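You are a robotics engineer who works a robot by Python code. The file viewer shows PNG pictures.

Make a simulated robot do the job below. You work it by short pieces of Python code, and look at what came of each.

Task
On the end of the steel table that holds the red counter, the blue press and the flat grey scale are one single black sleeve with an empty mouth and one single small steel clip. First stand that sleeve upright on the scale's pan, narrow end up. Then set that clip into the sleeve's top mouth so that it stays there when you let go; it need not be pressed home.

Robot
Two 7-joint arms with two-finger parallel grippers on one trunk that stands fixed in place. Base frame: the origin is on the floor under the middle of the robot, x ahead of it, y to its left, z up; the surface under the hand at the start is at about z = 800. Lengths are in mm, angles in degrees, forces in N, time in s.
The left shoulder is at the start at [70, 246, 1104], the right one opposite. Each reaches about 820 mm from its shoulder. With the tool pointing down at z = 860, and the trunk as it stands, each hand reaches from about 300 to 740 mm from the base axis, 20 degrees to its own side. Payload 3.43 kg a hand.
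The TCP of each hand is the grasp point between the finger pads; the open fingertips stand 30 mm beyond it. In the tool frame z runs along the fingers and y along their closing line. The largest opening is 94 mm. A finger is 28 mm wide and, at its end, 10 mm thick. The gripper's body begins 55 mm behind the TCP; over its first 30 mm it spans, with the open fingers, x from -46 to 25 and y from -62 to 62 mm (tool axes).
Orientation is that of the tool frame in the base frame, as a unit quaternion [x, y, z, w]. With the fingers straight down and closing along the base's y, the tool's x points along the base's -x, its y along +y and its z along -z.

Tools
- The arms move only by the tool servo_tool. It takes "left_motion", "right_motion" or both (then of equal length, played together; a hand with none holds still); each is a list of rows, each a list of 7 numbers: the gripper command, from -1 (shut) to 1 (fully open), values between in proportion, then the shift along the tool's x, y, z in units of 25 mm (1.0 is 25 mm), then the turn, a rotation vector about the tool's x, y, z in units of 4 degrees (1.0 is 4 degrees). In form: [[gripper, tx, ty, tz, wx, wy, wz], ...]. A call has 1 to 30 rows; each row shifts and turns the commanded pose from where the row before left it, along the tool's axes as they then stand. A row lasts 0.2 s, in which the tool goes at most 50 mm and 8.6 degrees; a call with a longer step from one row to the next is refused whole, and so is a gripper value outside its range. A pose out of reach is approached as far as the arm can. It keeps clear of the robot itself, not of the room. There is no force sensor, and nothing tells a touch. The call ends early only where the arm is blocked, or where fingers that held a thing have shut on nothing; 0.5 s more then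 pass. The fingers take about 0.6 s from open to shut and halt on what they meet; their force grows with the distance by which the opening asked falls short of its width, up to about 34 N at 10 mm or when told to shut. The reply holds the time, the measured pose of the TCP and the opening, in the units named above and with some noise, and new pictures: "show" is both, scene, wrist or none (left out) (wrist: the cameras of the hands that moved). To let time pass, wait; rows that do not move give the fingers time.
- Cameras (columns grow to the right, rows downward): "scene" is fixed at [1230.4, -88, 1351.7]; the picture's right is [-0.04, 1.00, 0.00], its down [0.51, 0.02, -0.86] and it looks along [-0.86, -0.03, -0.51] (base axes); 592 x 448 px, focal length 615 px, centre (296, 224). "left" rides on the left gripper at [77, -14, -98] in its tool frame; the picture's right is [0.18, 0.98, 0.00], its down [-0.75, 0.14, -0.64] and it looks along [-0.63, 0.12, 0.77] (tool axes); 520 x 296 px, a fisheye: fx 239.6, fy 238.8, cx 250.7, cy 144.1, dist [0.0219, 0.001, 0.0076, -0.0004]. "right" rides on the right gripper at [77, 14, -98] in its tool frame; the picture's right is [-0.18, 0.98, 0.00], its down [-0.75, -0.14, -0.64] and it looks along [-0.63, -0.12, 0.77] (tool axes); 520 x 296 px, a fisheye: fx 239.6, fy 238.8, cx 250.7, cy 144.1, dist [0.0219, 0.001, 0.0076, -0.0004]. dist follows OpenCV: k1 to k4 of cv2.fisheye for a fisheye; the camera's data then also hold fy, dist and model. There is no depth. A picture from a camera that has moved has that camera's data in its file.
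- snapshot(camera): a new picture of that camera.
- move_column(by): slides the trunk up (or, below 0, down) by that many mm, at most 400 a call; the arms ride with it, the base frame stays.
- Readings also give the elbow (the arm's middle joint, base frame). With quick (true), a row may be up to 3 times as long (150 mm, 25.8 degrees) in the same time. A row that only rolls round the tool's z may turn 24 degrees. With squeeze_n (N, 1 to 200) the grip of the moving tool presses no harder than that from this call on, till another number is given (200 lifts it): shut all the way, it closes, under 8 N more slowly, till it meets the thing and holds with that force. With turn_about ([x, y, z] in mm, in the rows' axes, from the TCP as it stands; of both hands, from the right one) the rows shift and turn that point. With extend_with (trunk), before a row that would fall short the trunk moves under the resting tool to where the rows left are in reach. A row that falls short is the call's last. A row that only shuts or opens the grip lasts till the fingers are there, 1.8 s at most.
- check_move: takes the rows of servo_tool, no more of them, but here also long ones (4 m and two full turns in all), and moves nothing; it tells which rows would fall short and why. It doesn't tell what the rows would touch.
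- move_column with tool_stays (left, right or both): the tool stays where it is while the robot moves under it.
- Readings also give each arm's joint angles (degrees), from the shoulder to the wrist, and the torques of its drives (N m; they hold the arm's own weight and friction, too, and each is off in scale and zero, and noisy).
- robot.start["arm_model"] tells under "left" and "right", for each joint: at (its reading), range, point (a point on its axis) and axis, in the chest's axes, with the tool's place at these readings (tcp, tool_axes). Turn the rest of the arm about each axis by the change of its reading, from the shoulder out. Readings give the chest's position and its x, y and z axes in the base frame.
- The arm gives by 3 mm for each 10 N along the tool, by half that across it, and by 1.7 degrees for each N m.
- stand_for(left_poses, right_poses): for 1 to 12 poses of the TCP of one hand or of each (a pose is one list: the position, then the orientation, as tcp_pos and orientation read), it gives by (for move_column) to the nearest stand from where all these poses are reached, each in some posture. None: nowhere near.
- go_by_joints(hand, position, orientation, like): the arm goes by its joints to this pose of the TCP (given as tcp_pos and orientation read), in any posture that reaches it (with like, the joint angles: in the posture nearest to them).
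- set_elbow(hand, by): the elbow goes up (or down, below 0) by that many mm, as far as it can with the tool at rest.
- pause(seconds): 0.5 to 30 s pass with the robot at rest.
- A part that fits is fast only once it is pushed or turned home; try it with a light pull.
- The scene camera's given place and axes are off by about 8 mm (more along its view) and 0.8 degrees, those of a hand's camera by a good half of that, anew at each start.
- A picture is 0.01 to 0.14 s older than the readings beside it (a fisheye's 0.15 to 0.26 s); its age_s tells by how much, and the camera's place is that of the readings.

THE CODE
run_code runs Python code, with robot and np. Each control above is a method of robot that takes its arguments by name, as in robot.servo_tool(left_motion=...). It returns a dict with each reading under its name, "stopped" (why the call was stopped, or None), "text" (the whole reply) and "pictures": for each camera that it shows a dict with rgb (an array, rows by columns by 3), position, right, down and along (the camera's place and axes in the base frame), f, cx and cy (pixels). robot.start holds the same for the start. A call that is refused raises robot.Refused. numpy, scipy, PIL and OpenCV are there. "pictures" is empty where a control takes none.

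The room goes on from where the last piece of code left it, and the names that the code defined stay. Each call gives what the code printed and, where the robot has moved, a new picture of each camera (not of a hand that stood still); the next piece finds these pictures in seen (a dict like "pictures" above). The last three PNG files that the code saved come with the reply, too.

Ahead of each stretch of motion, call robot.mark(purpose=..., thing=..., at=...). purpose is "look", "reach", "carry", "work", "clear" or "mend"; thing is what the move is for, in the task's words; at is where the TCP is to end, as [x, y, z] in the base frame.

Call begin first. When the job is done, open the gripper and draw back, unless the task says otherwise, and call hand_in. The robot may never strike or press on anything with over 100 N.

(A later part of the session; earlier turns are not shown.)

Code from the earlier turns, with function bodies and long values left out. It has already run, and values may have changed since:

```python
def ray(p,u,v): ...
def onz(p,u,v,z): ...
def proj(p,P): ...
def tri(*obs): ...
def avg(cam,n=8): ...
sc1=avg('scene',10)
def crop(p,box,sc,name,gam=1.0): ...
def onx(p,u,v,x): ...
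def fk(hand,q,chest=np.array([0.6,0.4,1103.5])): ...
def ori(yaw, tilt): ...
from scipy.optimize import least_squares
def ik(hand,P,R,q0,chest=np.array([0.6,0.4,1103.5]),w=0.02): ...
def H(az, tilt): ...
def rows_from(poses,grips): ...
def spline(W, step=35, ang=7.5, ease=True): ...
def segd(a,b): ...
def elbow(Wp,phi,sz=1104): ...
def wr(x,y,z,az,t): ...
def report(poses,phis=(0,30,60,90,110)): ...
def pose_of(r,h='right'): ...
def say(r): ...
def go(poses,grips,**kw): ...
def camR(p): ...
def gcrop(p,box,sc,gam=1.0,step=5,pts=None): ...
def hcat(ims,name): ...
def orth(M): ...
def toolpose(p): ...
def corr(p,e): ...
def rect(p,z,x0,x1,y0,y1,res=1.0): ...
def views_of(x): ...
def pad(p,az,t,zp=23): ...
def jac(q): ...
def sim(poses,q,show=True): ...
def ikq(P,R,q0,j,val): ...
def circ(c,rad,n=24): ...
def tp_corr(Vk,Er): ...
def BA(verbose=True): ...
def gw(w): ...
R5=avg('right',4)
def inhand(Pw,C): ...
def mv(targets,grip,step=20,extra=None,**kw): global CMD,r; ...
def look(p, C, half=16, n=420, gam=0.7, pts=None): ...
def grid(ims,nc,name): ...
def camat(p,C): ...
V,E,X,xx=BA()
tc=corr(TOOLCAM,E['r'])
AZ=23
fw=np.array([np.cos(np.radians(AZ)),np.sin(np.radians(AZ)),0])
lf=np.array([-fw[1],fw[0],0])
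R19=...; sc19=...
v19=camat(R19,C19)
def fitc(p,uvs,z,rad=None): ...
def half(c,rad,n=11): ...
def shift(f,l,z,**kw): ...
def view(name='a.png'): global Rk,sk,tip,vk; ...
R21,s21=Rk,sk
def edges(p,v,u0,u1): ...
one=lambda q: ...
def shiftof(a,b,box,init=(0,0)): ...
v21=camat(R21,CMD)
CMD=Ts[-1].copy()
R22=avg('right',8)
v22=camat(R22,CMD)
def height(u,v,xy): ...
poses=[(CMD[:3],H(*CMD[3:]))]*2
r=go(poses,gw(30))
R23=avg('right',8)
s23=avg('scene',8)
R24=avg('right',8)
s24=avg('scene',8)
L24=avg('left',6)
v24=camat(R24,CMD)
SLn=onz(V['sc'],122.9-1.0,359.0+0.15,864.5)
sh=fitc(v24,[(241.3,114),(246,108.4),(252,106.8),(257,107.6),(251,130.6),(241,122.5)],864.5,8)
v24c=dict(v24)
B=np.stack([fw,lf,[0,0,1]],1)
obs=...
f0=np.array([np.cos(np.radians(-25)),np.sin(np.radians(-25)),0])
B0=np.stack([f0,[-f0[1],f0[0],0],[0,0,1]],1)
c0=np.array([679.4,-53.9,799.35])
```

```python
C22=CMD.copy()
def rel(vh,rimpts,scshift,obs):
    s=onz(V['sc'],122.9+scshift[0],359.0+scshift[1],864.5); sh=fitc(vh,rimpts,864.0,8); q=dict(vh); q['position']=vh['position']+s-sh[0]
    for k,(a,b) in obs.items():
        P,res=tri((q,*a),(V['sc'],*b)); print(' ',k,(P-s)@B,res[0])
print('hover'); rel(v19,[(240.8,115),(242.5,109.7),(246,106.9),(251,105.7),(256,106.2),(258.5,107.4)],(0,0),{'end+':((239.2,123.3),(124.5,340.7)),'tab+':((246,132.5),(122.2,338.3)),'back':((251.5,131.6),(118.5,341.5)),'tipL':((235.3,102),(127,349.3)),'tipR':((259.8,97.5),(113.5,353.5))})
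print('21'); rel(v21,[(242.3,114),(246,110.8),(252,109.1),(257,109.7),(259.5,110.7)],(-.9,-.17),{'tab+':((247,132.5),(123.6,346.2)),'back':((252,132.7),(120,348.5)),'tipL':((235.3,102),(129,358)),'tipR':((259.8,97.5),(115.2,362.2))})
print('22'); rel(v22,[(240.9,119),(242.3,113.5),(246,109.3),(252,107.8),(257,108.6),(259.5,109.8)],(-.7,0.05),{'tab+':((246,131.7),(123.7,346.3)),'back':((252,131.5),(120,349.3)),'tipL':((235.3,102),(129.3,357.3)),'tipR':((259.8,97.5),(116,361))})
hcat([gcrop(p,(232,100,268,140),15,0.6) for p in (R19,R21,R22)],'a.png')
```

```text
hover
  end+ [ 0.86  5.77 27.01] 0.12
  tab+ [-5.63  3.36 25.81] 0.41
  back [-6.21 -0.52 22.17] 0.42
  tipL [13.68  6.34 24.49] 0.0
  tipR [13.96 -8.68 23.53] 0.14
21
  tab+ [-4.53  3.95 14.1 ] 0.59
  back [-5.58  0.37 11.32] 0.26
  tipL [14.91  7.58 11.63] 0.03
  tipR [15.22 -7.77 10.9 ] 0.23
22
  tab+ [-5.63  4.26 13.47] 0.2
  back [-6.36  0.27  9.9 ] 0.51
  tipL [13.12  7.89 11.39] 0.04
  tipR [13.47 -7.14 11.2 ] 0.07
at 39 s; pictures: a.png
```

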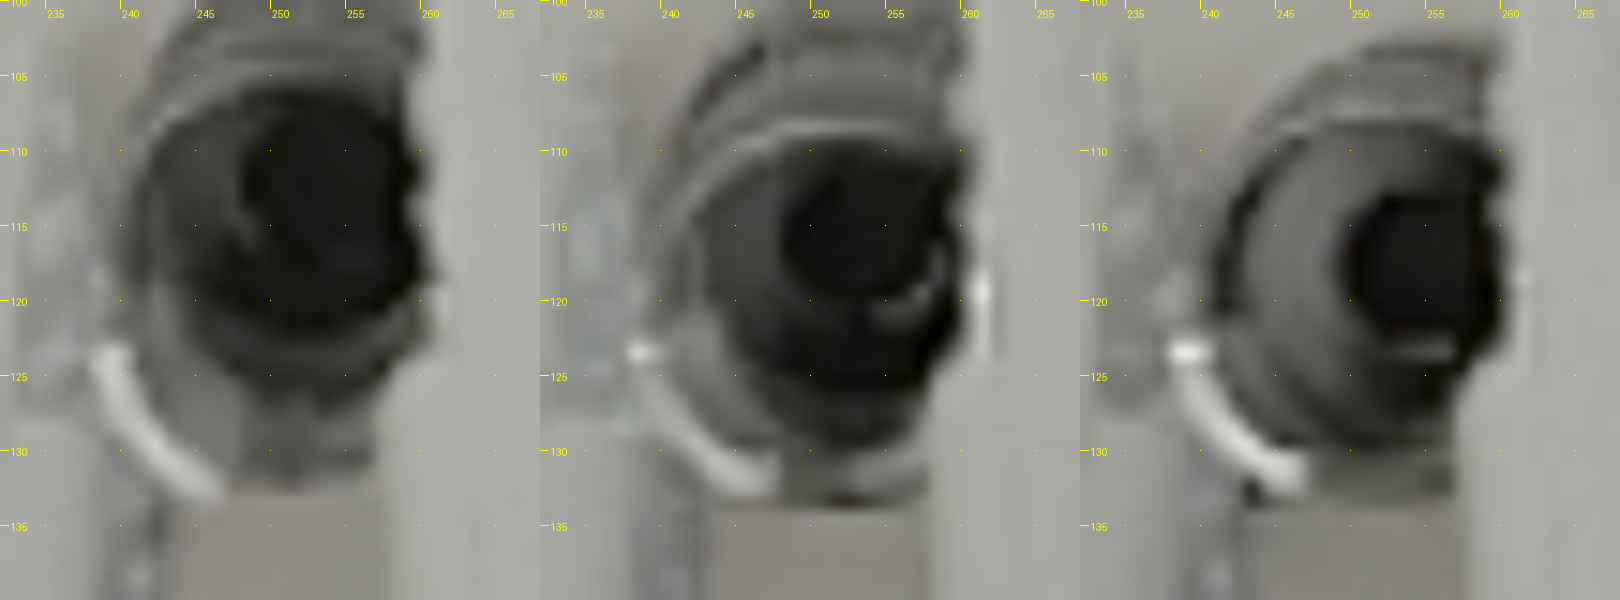

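```python
SC=np.array([712.28,-309.03,864.5]); up_=np.array([0,0,1.])
cross=SC+4.9*fw+0.1*lf+5.1*up_; ct=np.array([-7.5,0,30.])
def about(Pa,Pb,pt,ta,tb,n):
    s=np.linspace(0,1,n+1); s=0.5*s+0.5*s*s*(3-2*s)
    return [np.r_[Pa+(Pb-Pa)*k-H(AZ,ta+(tb-ta)*k)@pt,AZ,ta+(tb-ta)*k] for k in s]
Ts=about(CMD[:3]+H(*CMD[3:])@ct,cross,ct,30,11,4)
poses=[(t[:3],H(*t[3:])) for t in Ts]; sim(poses,r['right_joint angles'])
ck=robot.check_move(right_motion=rows_from(poses,[gw(26)]*4))['text']; print(ck)
if ck.startswith('every'):
    robot.mark(purpose='mend',thing='steel clip',at=[float(x) for x in Ts[-1][:3]])
    r=go(poses,[gw(30),gw(30),gw(30),gw(24)]); CMD=Ts[-1].copy()
    R25=avg('right',8); s25=avg('scene',8); v25=camat(R25,CMD)
    mp=np.array([[7.2,6.9,10.3],[7.2,-6.9,10.3],[2.15,4.1,13.5],[2.15,-3.7,13.5],[-1,0.3,8.9]])@B.T
    hcat([gcrop(R25,(222,90,280,146),13,0.5,pts=proj(v25,np.r_[circ(SC,8),SC+mp])),gcrop(s25,(100,335,146,400),11,0.5,pts=proj(V['sc'],[CMD[:3]+SLn-SC+H(*CMD[3:])@[13.7,s*(r['right_gripper_width']/2+.7),30] for s in(1,-1)])),gcrop(s25,(188,368,224,416),6)],'a.png')
```

```text
1 [ 703. -313.  896.] [112.  34.  39.  62. 121.  49. -27.] elb [ 312. -391. 1177.] wr [ 626. -345. 1067.] fore 127 hand 53 left 427
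2 [ 708. -310.  898.] [110.  28.  39.  53. 121.  59. -32.] elb [ 326. -367. 1170.] wr [ 647. -336. 1076.] fore 135 hand 65 left 421
3 [ 714. -308.  900.] [106.  22.  38.  41. 121.  70. -39.] elb [ 342. -338. 1155.] wr [ 670. -327. 1083.] fore 139 hand 80 left 417
4 [ 718. -306.  900.] [101.  17.  37.  29. 121.  80. -45.] elb [ 353. -311. 1133.] wr [ 685. -320. 1087.] fore 134 hand 91 left 415
every row is in reach
stopped None
time_s 39.9
right_tcp_pos [719.7, -306.7, 899.8]
right_orientation [0.976, 0.198, 0.095, -0.02]
right_gripper_width 23.9
right_joint angles [100.4, 16.5, 37.7, 28.5, 120.5, 80.5, -45.4]
right_joint torques [20.76, -0.5, 3.08, -5.8, 0.05, 0.02, 0.0]
right_elbow [350.4, -312.0, 1130.4]
chest position [0.3, -0.0, 1104.1]
err [ 1.44 -0.32 -0.68] [ 0.13 -0.09 -0.06]
at 40 s; pictures: scene, right, a.png
```

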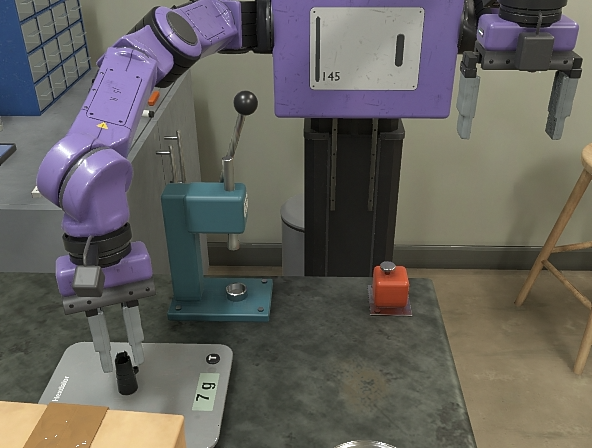

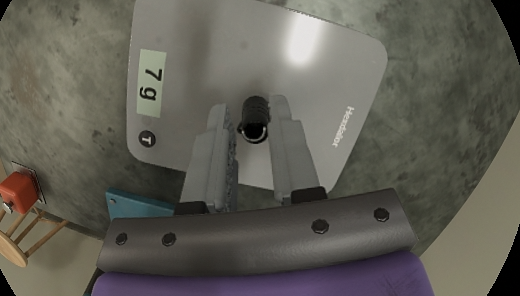

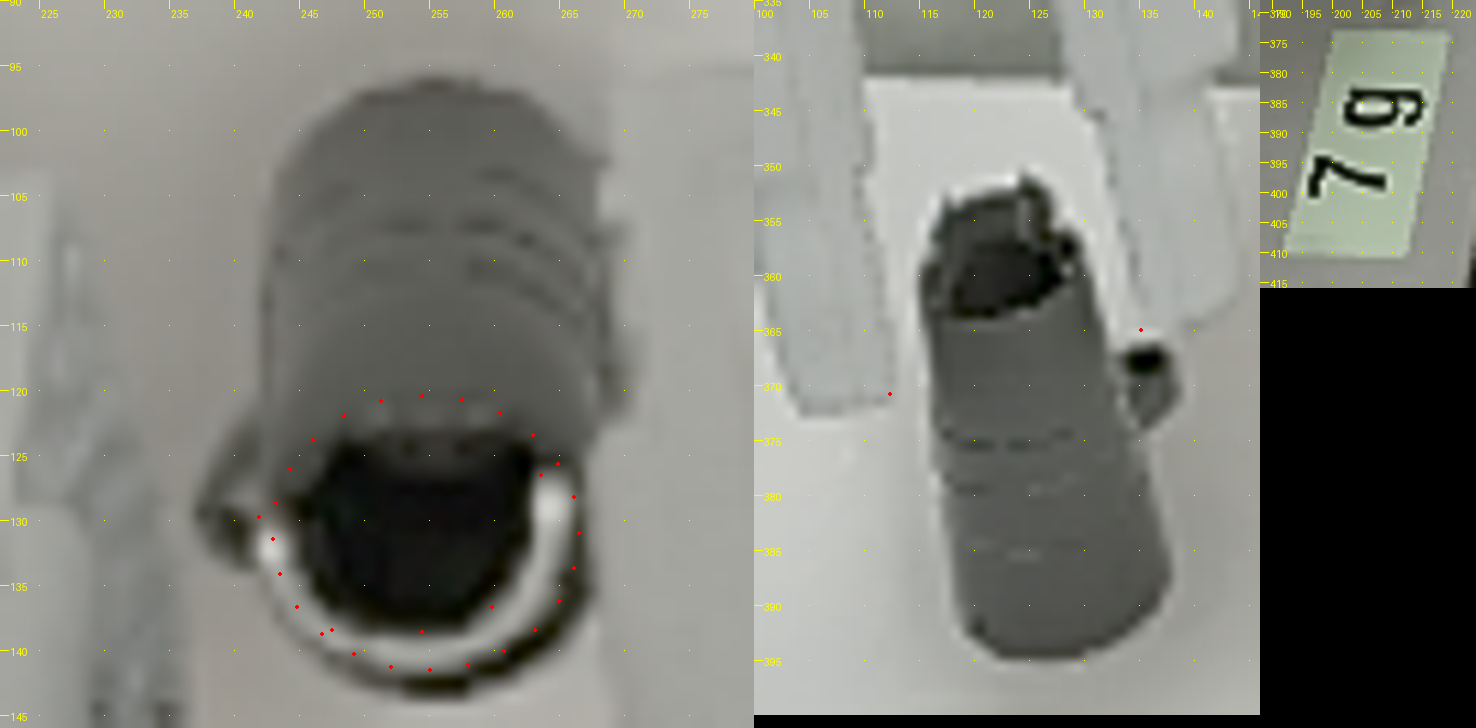

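```python
# hand offset from: clip points in the hand view + fingertip corners in the scene view
hp_=np.array([[7.2,6.9,10.3],[7.2,-6.9,10.3],[-1,0.3,8.9],[8,0,0]])@B.T; huv=np.array([(242.6,131.0),(264.2,126.8),(255,140.2),(254.5,122.7)])
Rh=H(*CMD[3:]); w=r['right_gripper_width']/2+.7
def f(d):
    q=dict(v25); q['position']=v25['position']+SLn-SC+B@d
    return np.r_[(proj(q,SLn+hp_)-huv).ravel(),(proj(V['sc'],[CMD[:3]+SLn-SC+B@d+Rh@[13.7,s*w,30] for s in(1,-1)])-[(112.4,371.3),(135.3,365.7)]).ravel()]
s=least_squares(f,np.zeros(3)); print(s.x,s.fun)
q=dict(v25); q['position']=v25['position']+B@s.x
for a,b in [((237.8,110),(242.6,131.0)),((260.8,106.8),(264.2,126.8)),((251,121.5),(255,140.2))]: print((tri((v24,*a),(q,*b))[0]-SC)@B)
for uv in huv[:2]:
    o,d=ray(tc,*uv); print('tool',o+d*(25-o[2])/d[2])
for uv in [(238.9,123.0),(261.3,118)]:
    o,d=ray(tc,*uv); print('tool when held',o+d*(22.3-o[2])/d[2])
```

```text
[1.14 0.31 0.26] [ 0.19  0.11  0.15  1.12  0.21 -0.33 -0.99 -0.81  0.34 -0.01  0.29 -0.29]
[ 7.32  7.11 10.37]
[ 7.05 -6.83  8.27]
[-0.93  0.44  9.46]
tool [-5.04 -6.53 25.  ]
tool [-4.28  7.35 25.  ]
tool when held [ 3.22 -7.13 22.3 ]
tool when held [ 4.35  6.69 22.3 ]
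at 40 s; pictures: none, as the robot has not moved
```

```python
OFF=B@np.array([1.14,0.45,0.26])   # actual minus commanded
T=CMD.copy(); T[:3]+=B@[-1.3,-0.55,-0.3]
poses=[(t[:3],H(*t[3:])) for t in (CMD,T,T)]
r=go(poses,[gw(20),-1],squeeze_n=3); CMD=T
def view2(name='a.png'):
    a=avg('right',8); b=avg('scene',8)
    hcat([gcrop(a,(222,92,280,150),13,0.5),gcrop(b,(100,335,146,400),11,0.5),gcrop(b,(188,368,224,416),6)],name)
    for nm,box in [('base',(112,382,145,400)),('mid',(112,374,145,381))]: print(nm,shiftof(sc19,b,box))
    return a,b
R26,s26=view2(); C26=CMD.copy()
```

```text
stopped None
time_s 41.5
right_tcp_pos [718.9, -307.0, 900.1]
right_orientation [0.976, 0.198, 0.094, -0.019]
right_gripper_width 13.6
right_joint angles [100.5, 16.7, 37.7, 28.7, 120.4, 80.4, -45.4]
right_joint torques [20.03, 0.02, 2.48, -6.05, 0.19, -0.05, 0.04]
right_elbow [355.5, -310.4, 1133.0]
chest position [0.3, -0.0, 1104.1]
err [ 1.62  0.4  -0.08] [-0.01 -0.   -0.06]
base (array([-0.87,  0.38]), 0.991)
mid (array([-0.95,  0.42]), 0.998)
at 42 s; pictures: scene, right, a.png
```

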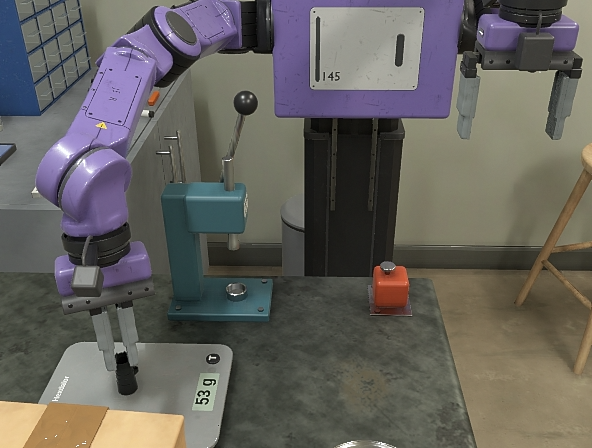

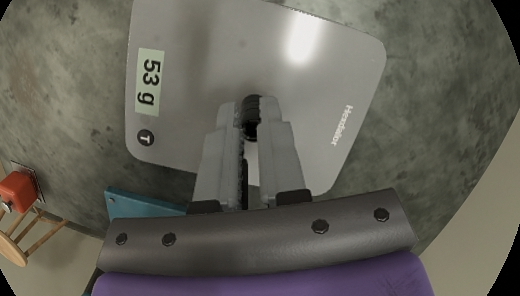

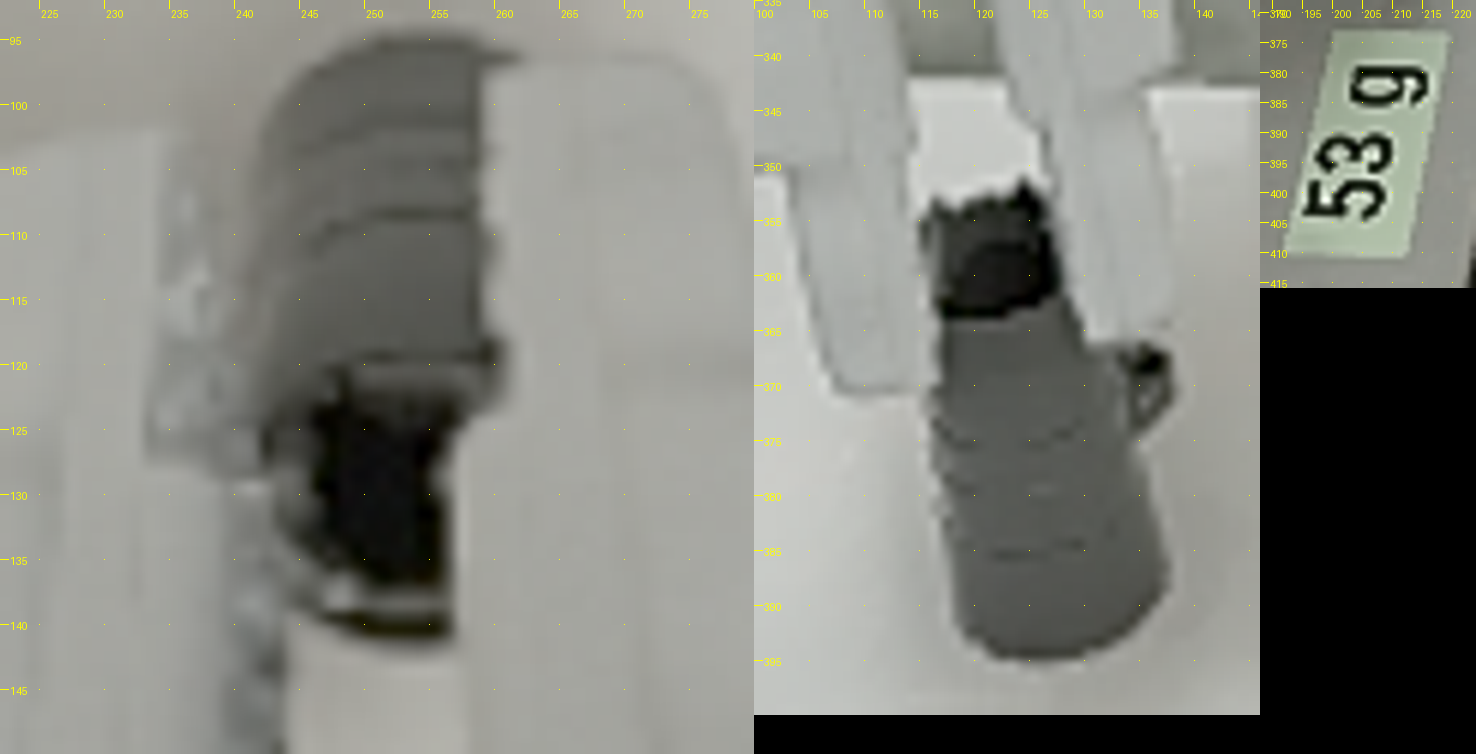

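```python
SC=SC+0.45*fw+0.1*lf
foot=SC+B@[-0.1,0,-6.1]; ft=H(*CMD[3:]).T@(foot-OFF-CMD[:3]); print(ft)
Ts=about(foot-OFF,SC+B@[0.1,0,-4.2],ft,11,35,6)
poses=[(t[:3],H(*t[3:])) for t in Ts]; sim(poses,r['right_joint angles'])
robot.mark(purpose='mend',thing='steel clip',at=[float(x) for x in Ts[-1][:3]])
r=go(poses,-1); CMD=Ts[-1].copy()
R27,s27=view2(); C27=CMD.copy()
```

```text
[-13.94  -0.1   40.12]
1 [ 715. -308.  901.] [105.  21.  38.  39. 121.  73. -40.] elb [ 344. -333. 1150.] wr [ 674. -326. 1085.] fore 139 hand 83 left 417
2 [ 713. -309.  901.] [108.  26.  39.  48. 121.  64. -35.] elb [ 334. -355. 1164.] wr [ 658. -332. 1082.] fore 139 hand 73 left 420
3 [ 710. -310.  902.] [110.  30.  40.  56. 120.  56. -31.] elb [ 322. -376. 1172.] wr [ 641. -339. 1077.] fore 135 hand 63 left 423
4 [ 707. -312.  902.] [112.  35.  40.  63. 120.  48. -27.] elb [ 310. -394. 1176.] wr [ 625. -346. 1070.] fore 129 hand 54 left 428
5 [ 704. -313.  901.] [113.  38.  40.  67. 120.  41. -24.] elb [ 301. -408. 1177.] wr [ 611. -352. 1062.] fore 122 hand 49 left 433
6 [ 702. -313.  901.] [114.  40.  40.  70. 119.  37. -22.] elb [ 294. -417. 1177.] wr [ 602. -356. 1057.] fore 116 hand 44 left 436
stopped None
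time_s 43.2
right_tcp_pos [702.4, -313.8, 900.3]
right_orientation [0.935, 0.191, 0.294, -0.062]
right_gripper_width 13.6
right_joint angles [113.1, 39.9, 40.8, 70.1, 118.7, 37.3, -22.1]
right_joint torques [17.43, -1.6, 7.4, -3.81, 0.17, -0.43, -0.07]
right_elbow [294.1, -418.5, 1175.1]
chest position [0.3, -0.2, 1104.1]
err [ 0.28 -0.46 -0.86] [0.17 0.12 0.16]
base (array([-0.92, -0.09]), 0.995)
mid (array([-1.1 ,  0.39]), 0.999)
at 43 s; pictures: scene, right, a.png
```

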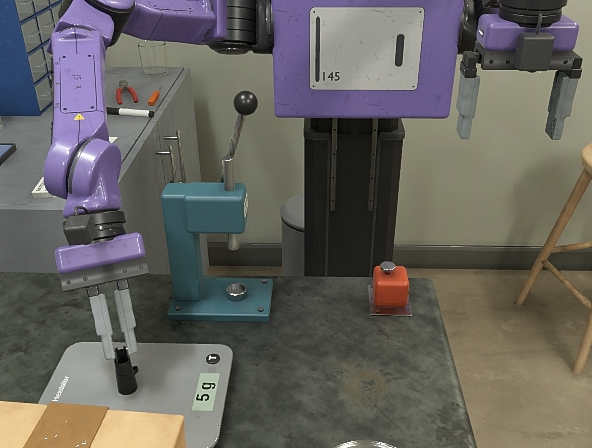

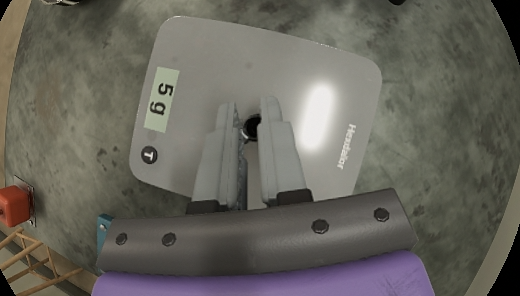

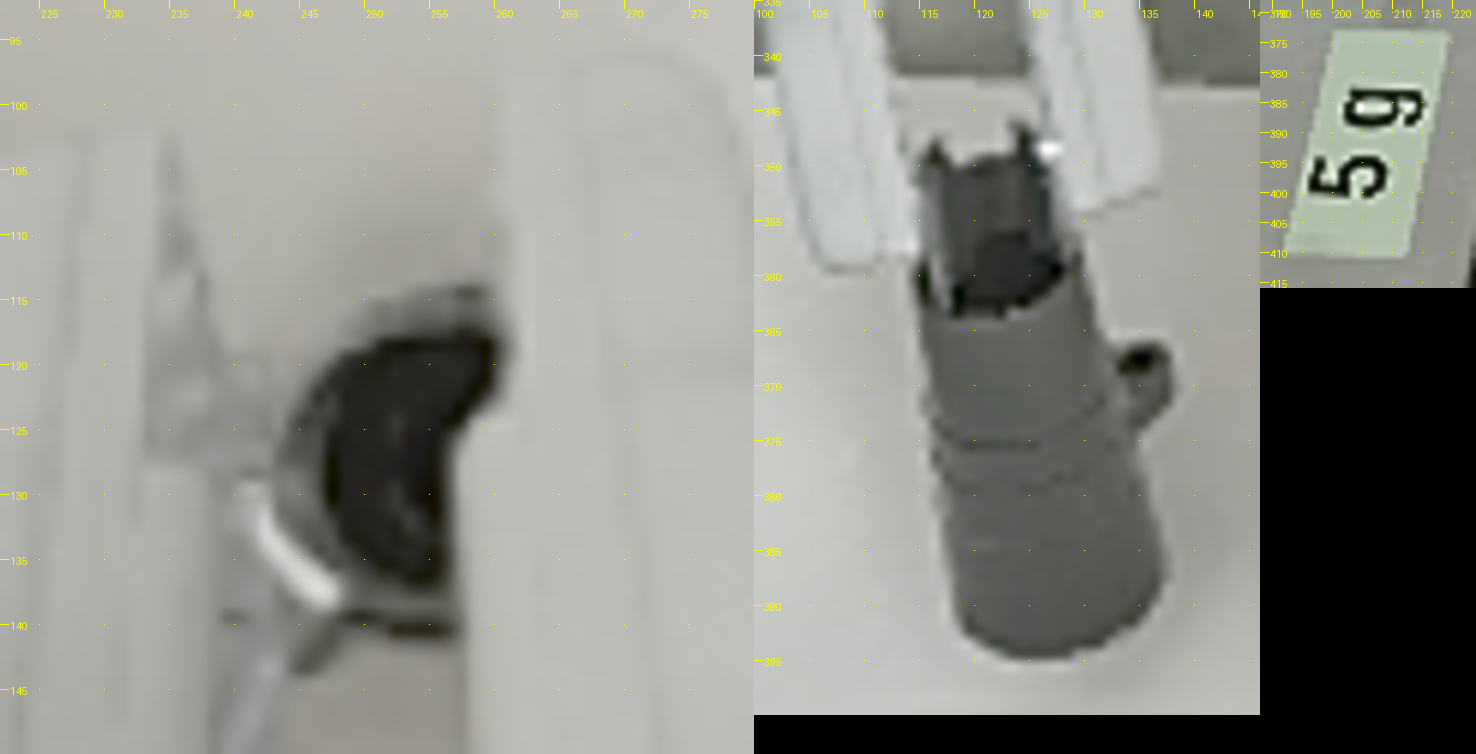

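```python
rel(camat(R27,C27),[(243.2,127),(245,121.8),(249,118.3),(254,116.9),(258.5,117),(255,141)],(-1.05,0.0),{'end+':((241.7,130.5),(127,348.5)),'tab+':((247.3,138),(124.2,346.6)),'back':((253,138.3),(120.5,349.9)),'tipL':((235.3,102),(129,354.7)),'tipR':((259.8,97.5),(115,358.3))})
shift(0,0,-1.5); R28,s28=view2()
```

```text
end+ [ 0.14  7.57 13.69] 0.33
  tab+ [-5.12  4.91 13.04] 0.4
  back [-5.97  0.93  8.93] 0.39
  tipL [18.07  8.1  19.32] 0.34
  tipR [18.41 -7.26 19.55] 0.14
stopped None
time_s 43.8
right_tcp_pos [702.3, -314.0, 899.2]
right_orientation [0.935, 0.191, 0.294, -0.062]
right_gripper_width 13.6
right_joint angles [112.9, 39.9, 40.8, 69.9, 118.8, 37.3, -22.2]
right_joint torques [16.89, -2.4, 6.86, -4.29, 0.11, -0.44, 0.02]
right_elbow [294.5, -415.6, 1175.5]
chest position [0.4, -0.1, 1104.1]
err [ 0.18 -0.66 -0.46] [0.17 0.12 0.16]
base (array([-0.8 , -0.17]), 0.996)
mid (array([-0.99,  0.08]), 0.999)
at 44 s; pictures: scene, a.png
```

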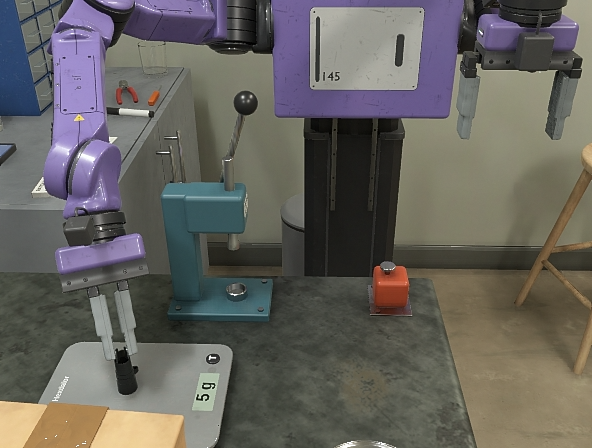

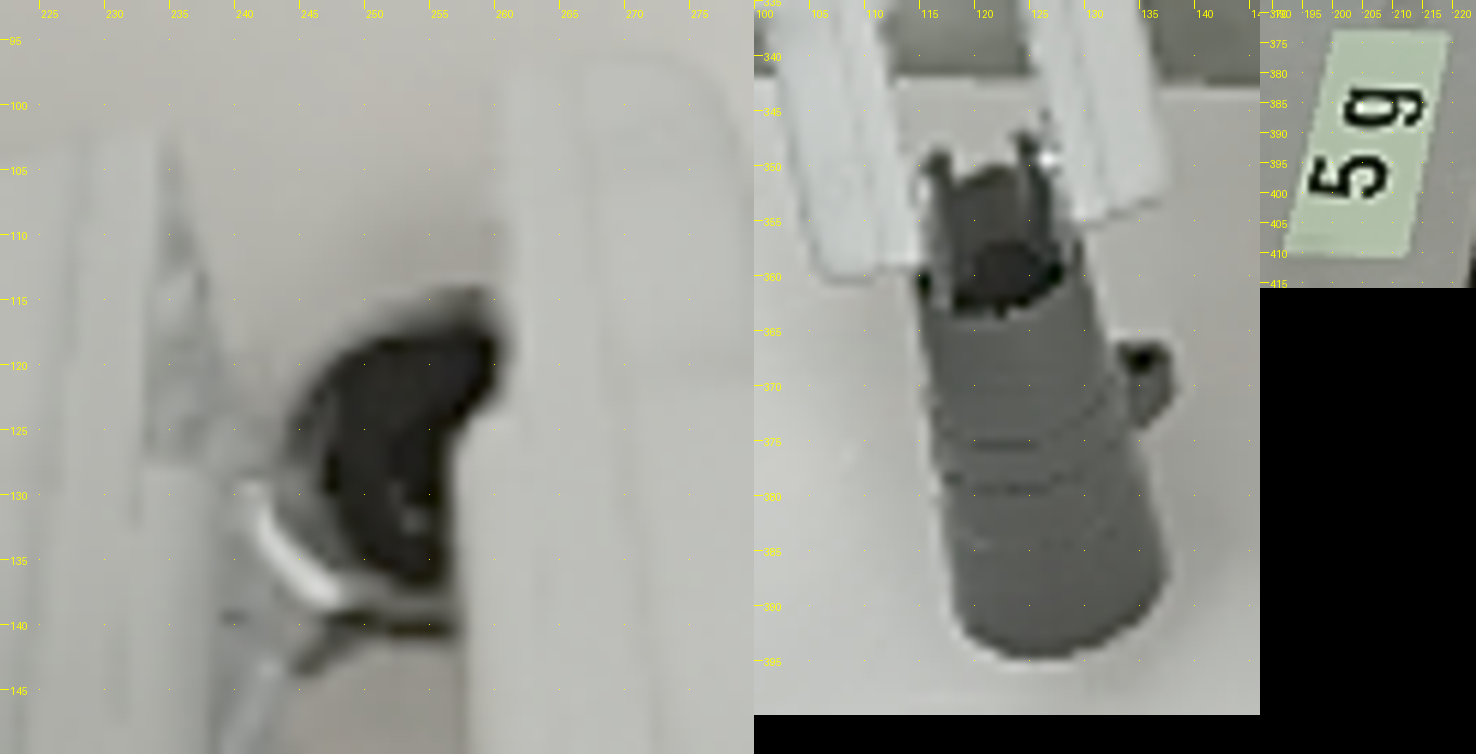

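```python
shift(0,0,-1.5); R29,s29=view2()
```

```text
stopped None
time_s 44.3
right_tcp_pos [702.6, -314.0, 898.7]
right_orientation [0.935, 0.191, 0.294, -0.062]
right_gripper_width 13.6
right_joint angles [112.8, 39.9, 40.9, 69.8, 118.8, 37.2, -22.2]
right_joint torques [16.86, -2.17, 7.0, -4.11, 0.08, -0.37, -0.03]
right_elbow [294.5, -415.6, 1175.5]
chest position [0.3, -0.0, 1104.1]
err [ 0.48 -0.66  0.54] [0.17 0.12 0.16]
base (array([-0.79, -0.13]), 0.995)
mid (array([-1.01,  0.09]), 0.999)
at 44 s; pictures: scene, a.png
```

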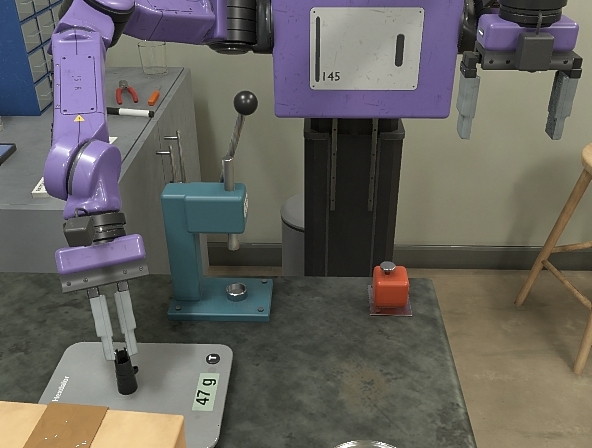

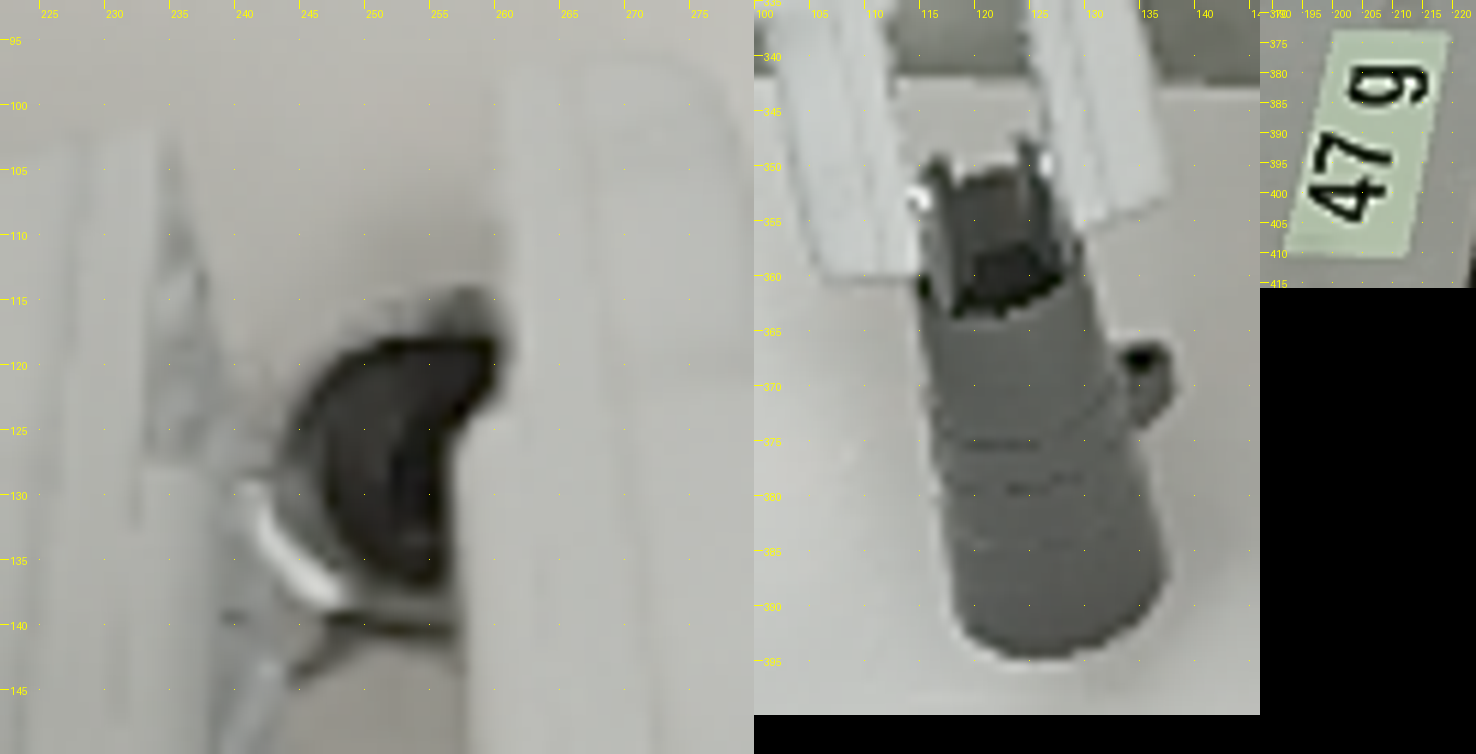

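```python
robot.pause(seconds=0.5); R30,s30=view2()
print('fingers',shiftof(s27,s28,(88,292,135,335)),shiftof(s27,s29,(88,292,135,335)),shiftof(s27,s30,(88,292,135,335)))
print('clip',shiftof(s27,s28,(116,344,126,353),(0,1)),shiftof(s27,s30,(116,344,126,353),(0,1)))
```

```text
base (array([-0.79, -0.15]), 0.996)
mid (array([-0.99,  0.09]), 0.999)
fingers (array([0.13, 0.8 ]), 0.997) (array([0.16, 1.23]), 0.995) (array([0.26, 1.19]), 0.995)
clip (array([0.12, 0.88]), 0.983) (array([0.26, 1.22]), 0.982)
at 45 s; pictures: scene, a.png
```

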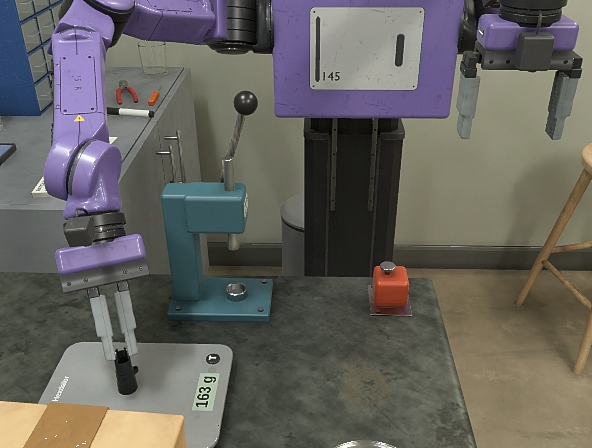

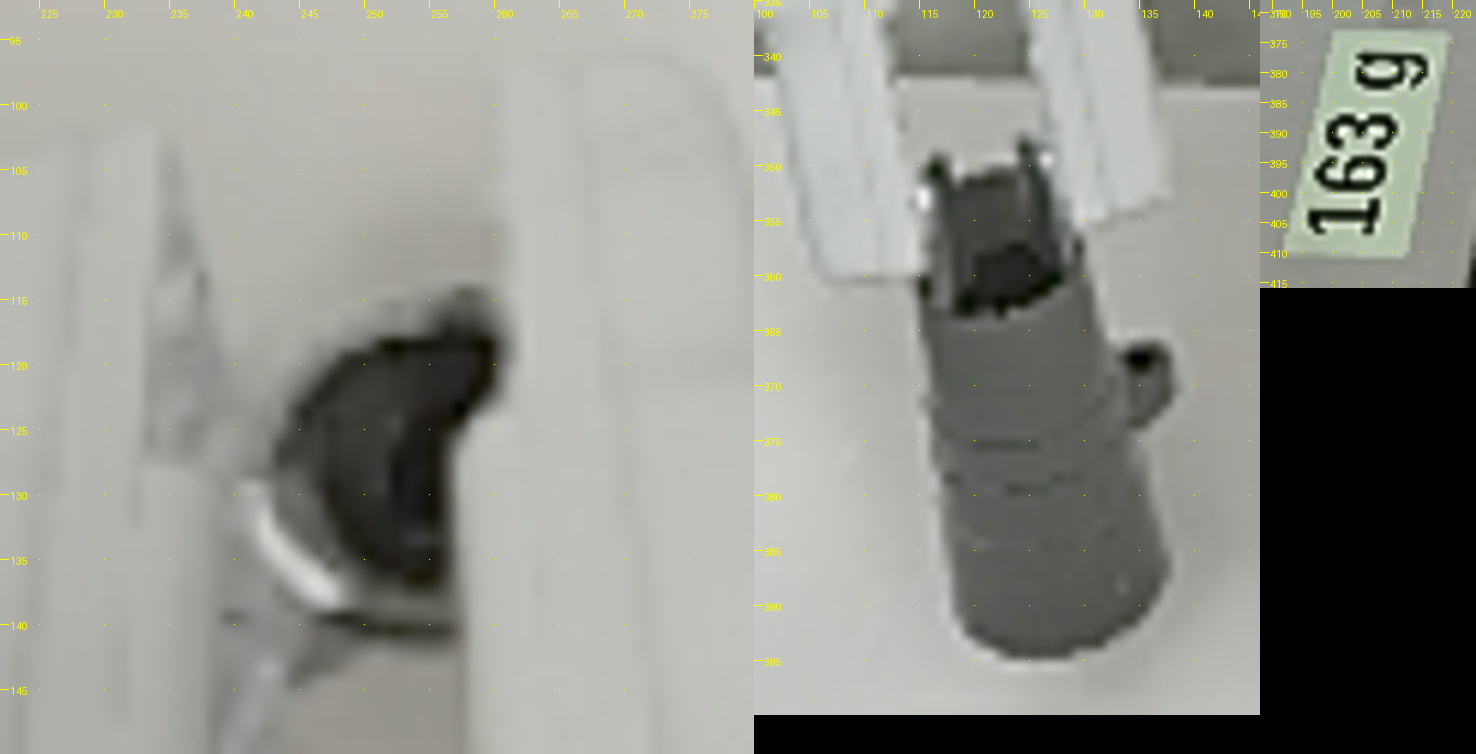

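```python
T=CMD+[0,0,0.9,0,0]
r=go([(t[:3],H(*t[3:])) for t in (CMD,T)],-1); CMD=T
robot.pause(seconds=0.5); R31,s31=view2()
print('clip',shiftof(s27,s31,(116,344,126,353),(0,1)))
```

```text
stopped None
time_s 45.0
right_tcp_pos [702.1, -313.4, 898.6]
right_orientation [0.935, 0.191, 0.294, -0.062]
right_gripper_width 13.6
right_joint angles [112.8, 39.9, 40.9, 69.9, 118.8, 37.2, -22.2]
right_joint torques [17.54, -1.46, 6.35, -3.78, 0.03, -0.15, 0.06]
right_elbow [296.4, -415.2, 1175.3]
chest position [0.2, 0.1, 1104.1]
err [-0.02 -0.06 -0.46] [0.17 0.12 0.16]
base (array([-0.79, -0.15]), 0.996)
mid (array([-0.99,  0.08]), 0.999)
clip (array([0.06, 1.18]), 0.98)
at 46 s; pictures: scene, a.png
```

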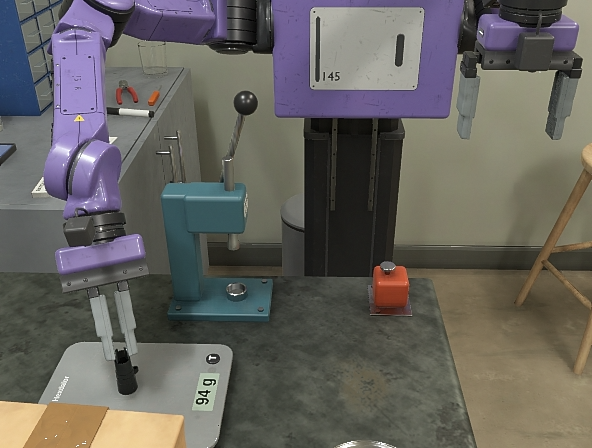

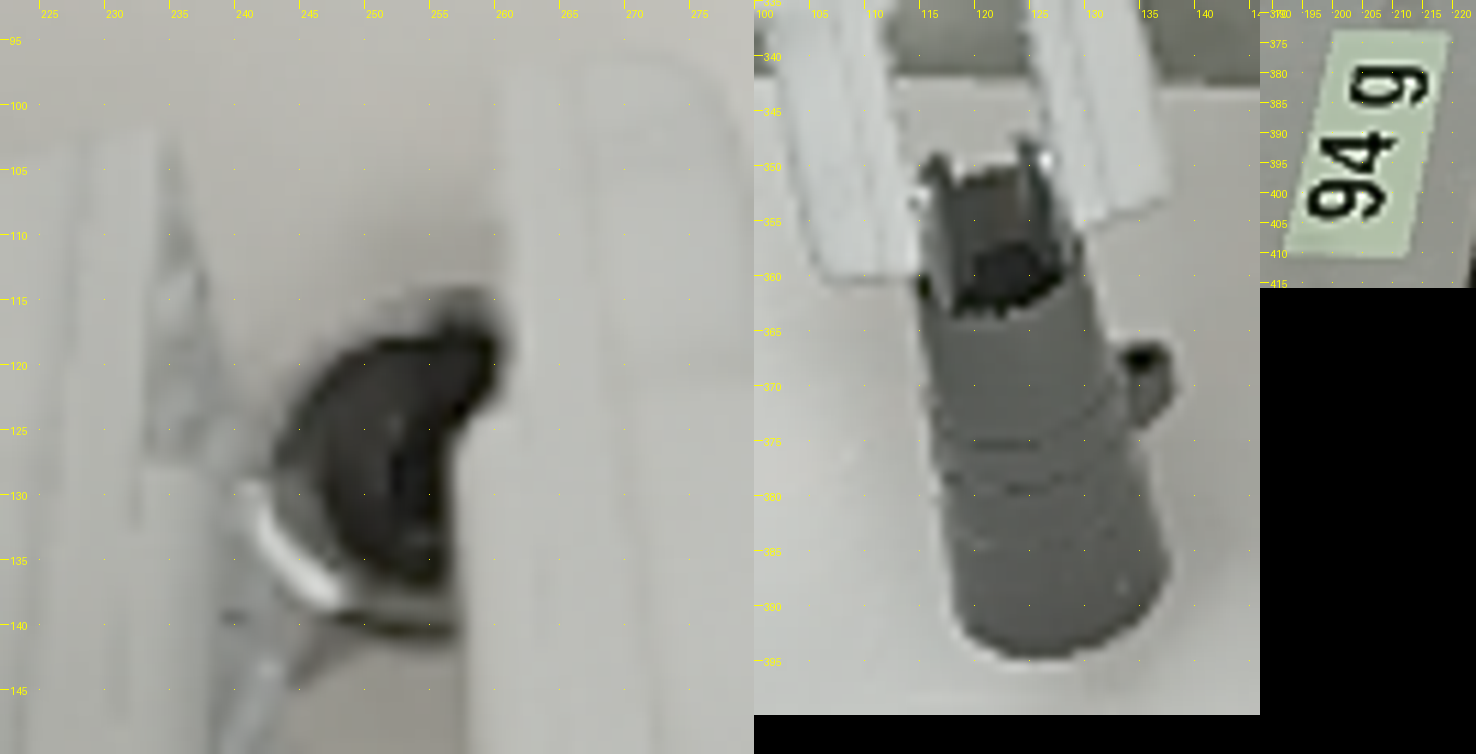

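```python
T=CMD+[0,0,0.9,0,0]
r=go([(t[:3],H(*t[3:])) for t in (CMD,T)],-1); CMD=T
robot.pause(seconds=0.5); R32,s32=view2()
print('clip',shiftof(s27,s32,(116,344,126,353),(0,1)))
```

```text
stopped None
time_s 46.0
right_tcp_pos [702.0, -312.8, 898.8]
right_orientation [0.935, 0.191, 0.294, -0.062]
right_gripper_width 13.6
right_joint angles [113.1, 40.0, 40.7, 70.2, 118.6, 37.2, -22.0]
right_joint torques [18.18, -1.42, 6.58, -3.39, 0.02, -0.27, 0.02]
right_elbow [295.4, -418.5, 1174.8]
chest position [0.4, -0.1, 1104.1]
err [-0.12  0.54 -1.16] [0.17 0.12 0.16]
base (array([-0.65, -0.44]), 0.996)
mid (array([-0.78, -0.25]), 0.998)
clip (array([0.  , 0.27]), 0.981)
at 47 s; pictures: scene, a.png
```

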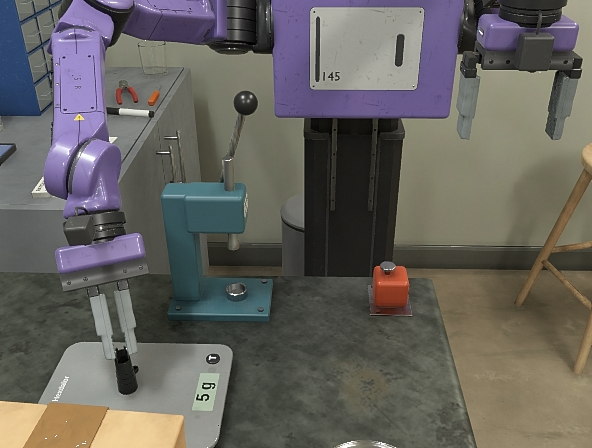

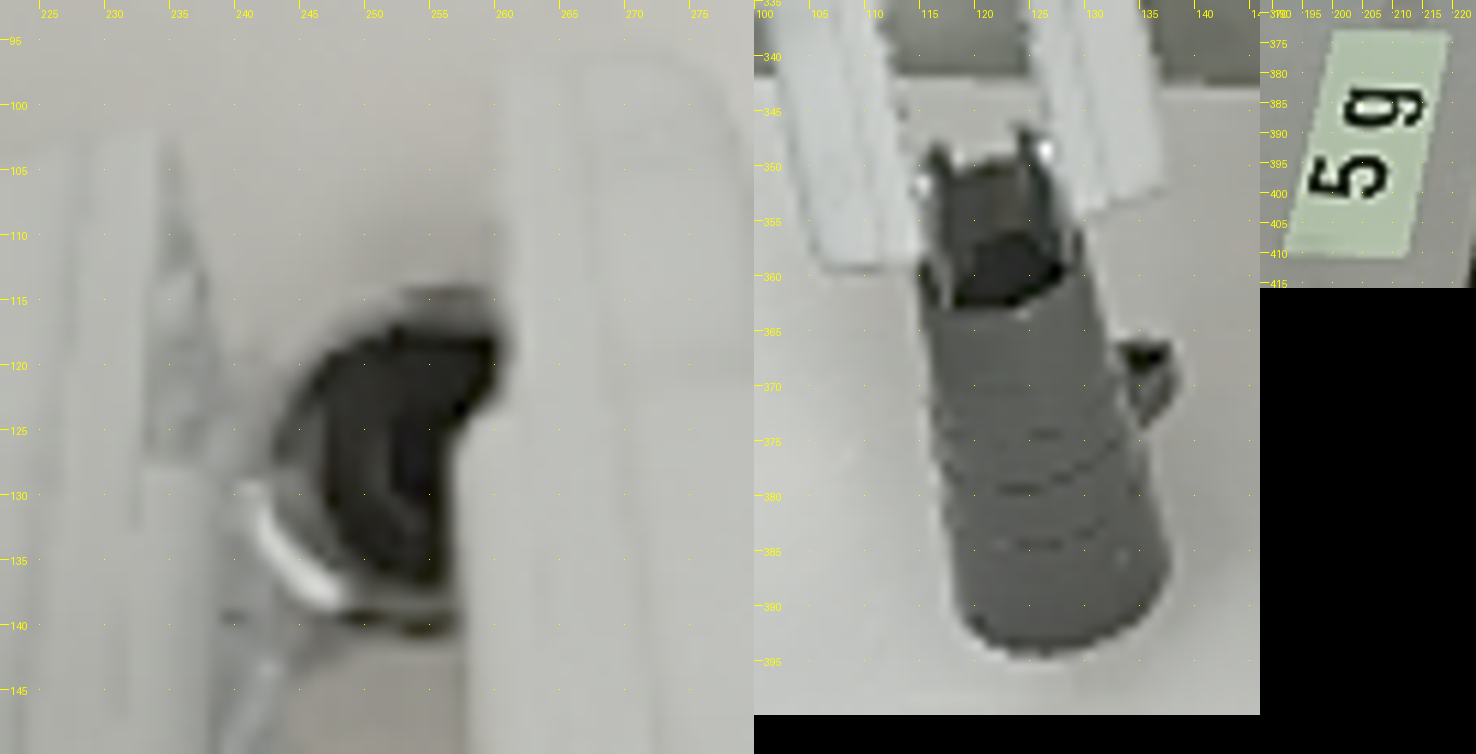

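```python
robot.mark(purpose='clear',thing='steel clip',at=[float(x) for x in CMD[:3]+[-10,-25,100]])
poses=[(CMD[:3],H(*CMD[3:]))]*3
r=go(poses,[gw(17.5),gw(30)])
R33,s33=view2()
```

```text
stopped None
time_s 47.3
right_tcp_pos [702.0, -312.9, 898.8]
right_orientation [0.935, 0.191, 0.294, -0.062]
right_gripper_width 30.1
right_joint angles [113.0, 40.0, 40.8, 70.1, 118.7, 37.2, -22.1]
right_joint torques [17.67, -2.2, 6.8, -4.07, 0.09, -0.41, -0.01]
right_elbow [294.3, -416.8, 1174.3]
chest position [0.4, -0.0, 1104.1]
err [-0.12  0.44 -1.16] [0.17 0.12 0.16]
base (array([-0.99, -0.35]), 0.99)
mid (array([-1.08, -0.01]), 0.985)
at 47 s; pictures: scene, right, a.png
```

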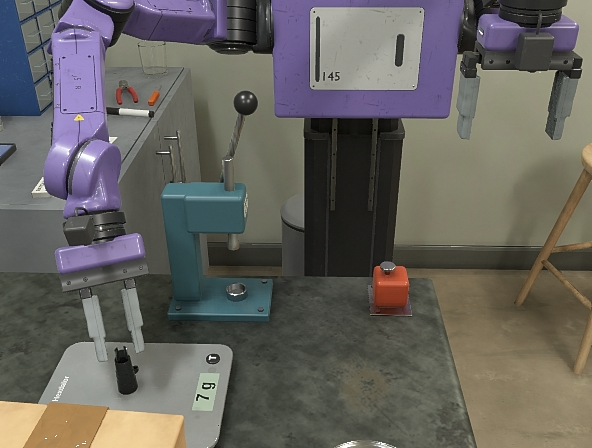

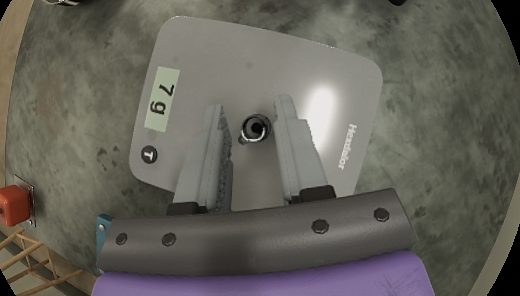

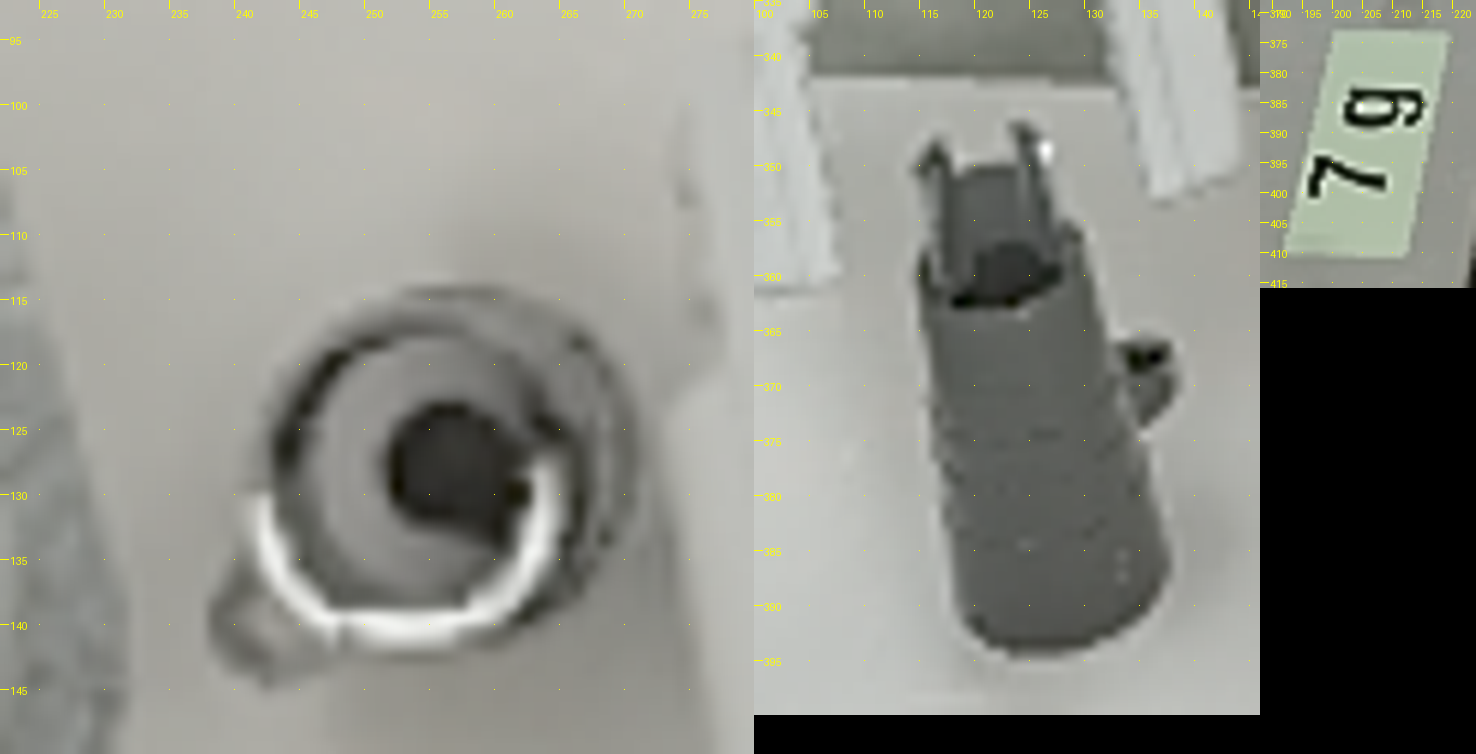

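```python
T=CMD+[-8,-12,120,0,0]
robot.mark(purpose='clear',thing='steel clip',at=[float(x) for x in T[:3]])
mv([CMD+[-1,0,35,0,0],T],[gw(45),gw(70),1],step=32)
robot.pause(seconds=2)
Rf=avg('right',6); sf=avg('scene',6); Lf=avg('left',6)
Cc=SLn+[0,0,-12]
grid([look(p,Cc,half=40,n=480,gam=0.6) for p in (corr(sf,E['s']),corr(Lf,E['l']),corr(Rf,E['r']))],3,'a.png')
print('clip',shiftof(s33,sf,(113,344,131,362)),'counter',shiftof(sc1,sf,(365,255,415,320)),'ball',shiftof(sc1,sf,(225,88,262,150)),'tare',shiftof(sc1,sf,(200,340,238,368)))
```

```text
stopped None
time_s 48.8
right_tcp_pos [694.0, -323.6, 1022.4]
right_orientation [0.935, 0.19, 0.293, -0.062]
right_gripper_width 93.9
right_joint angles [127.7, 41.3, 39.0, 71.4, 118.2, 51.8, -26.5]
right_joint torques [16.74, -3.94, 7.35, -4.66, 0.13, -0.3, -0.03]
right_elbow [266.8, -426.7, 1226.6]
chest position [0.4, -0.0, 1104.1]
err [-0.12  1.74  2.44] [0.18 0.24 0.06]
clip (array([0.12, 0.03]), 0.983) counter (array([-0.01, -0.01]), 1.0) ball (array([ 0.02, -0.05]), 0.987) tare (array([0.11, 0.04]), 0.954)
at 51 s; pictures: scene, right, a.png
```

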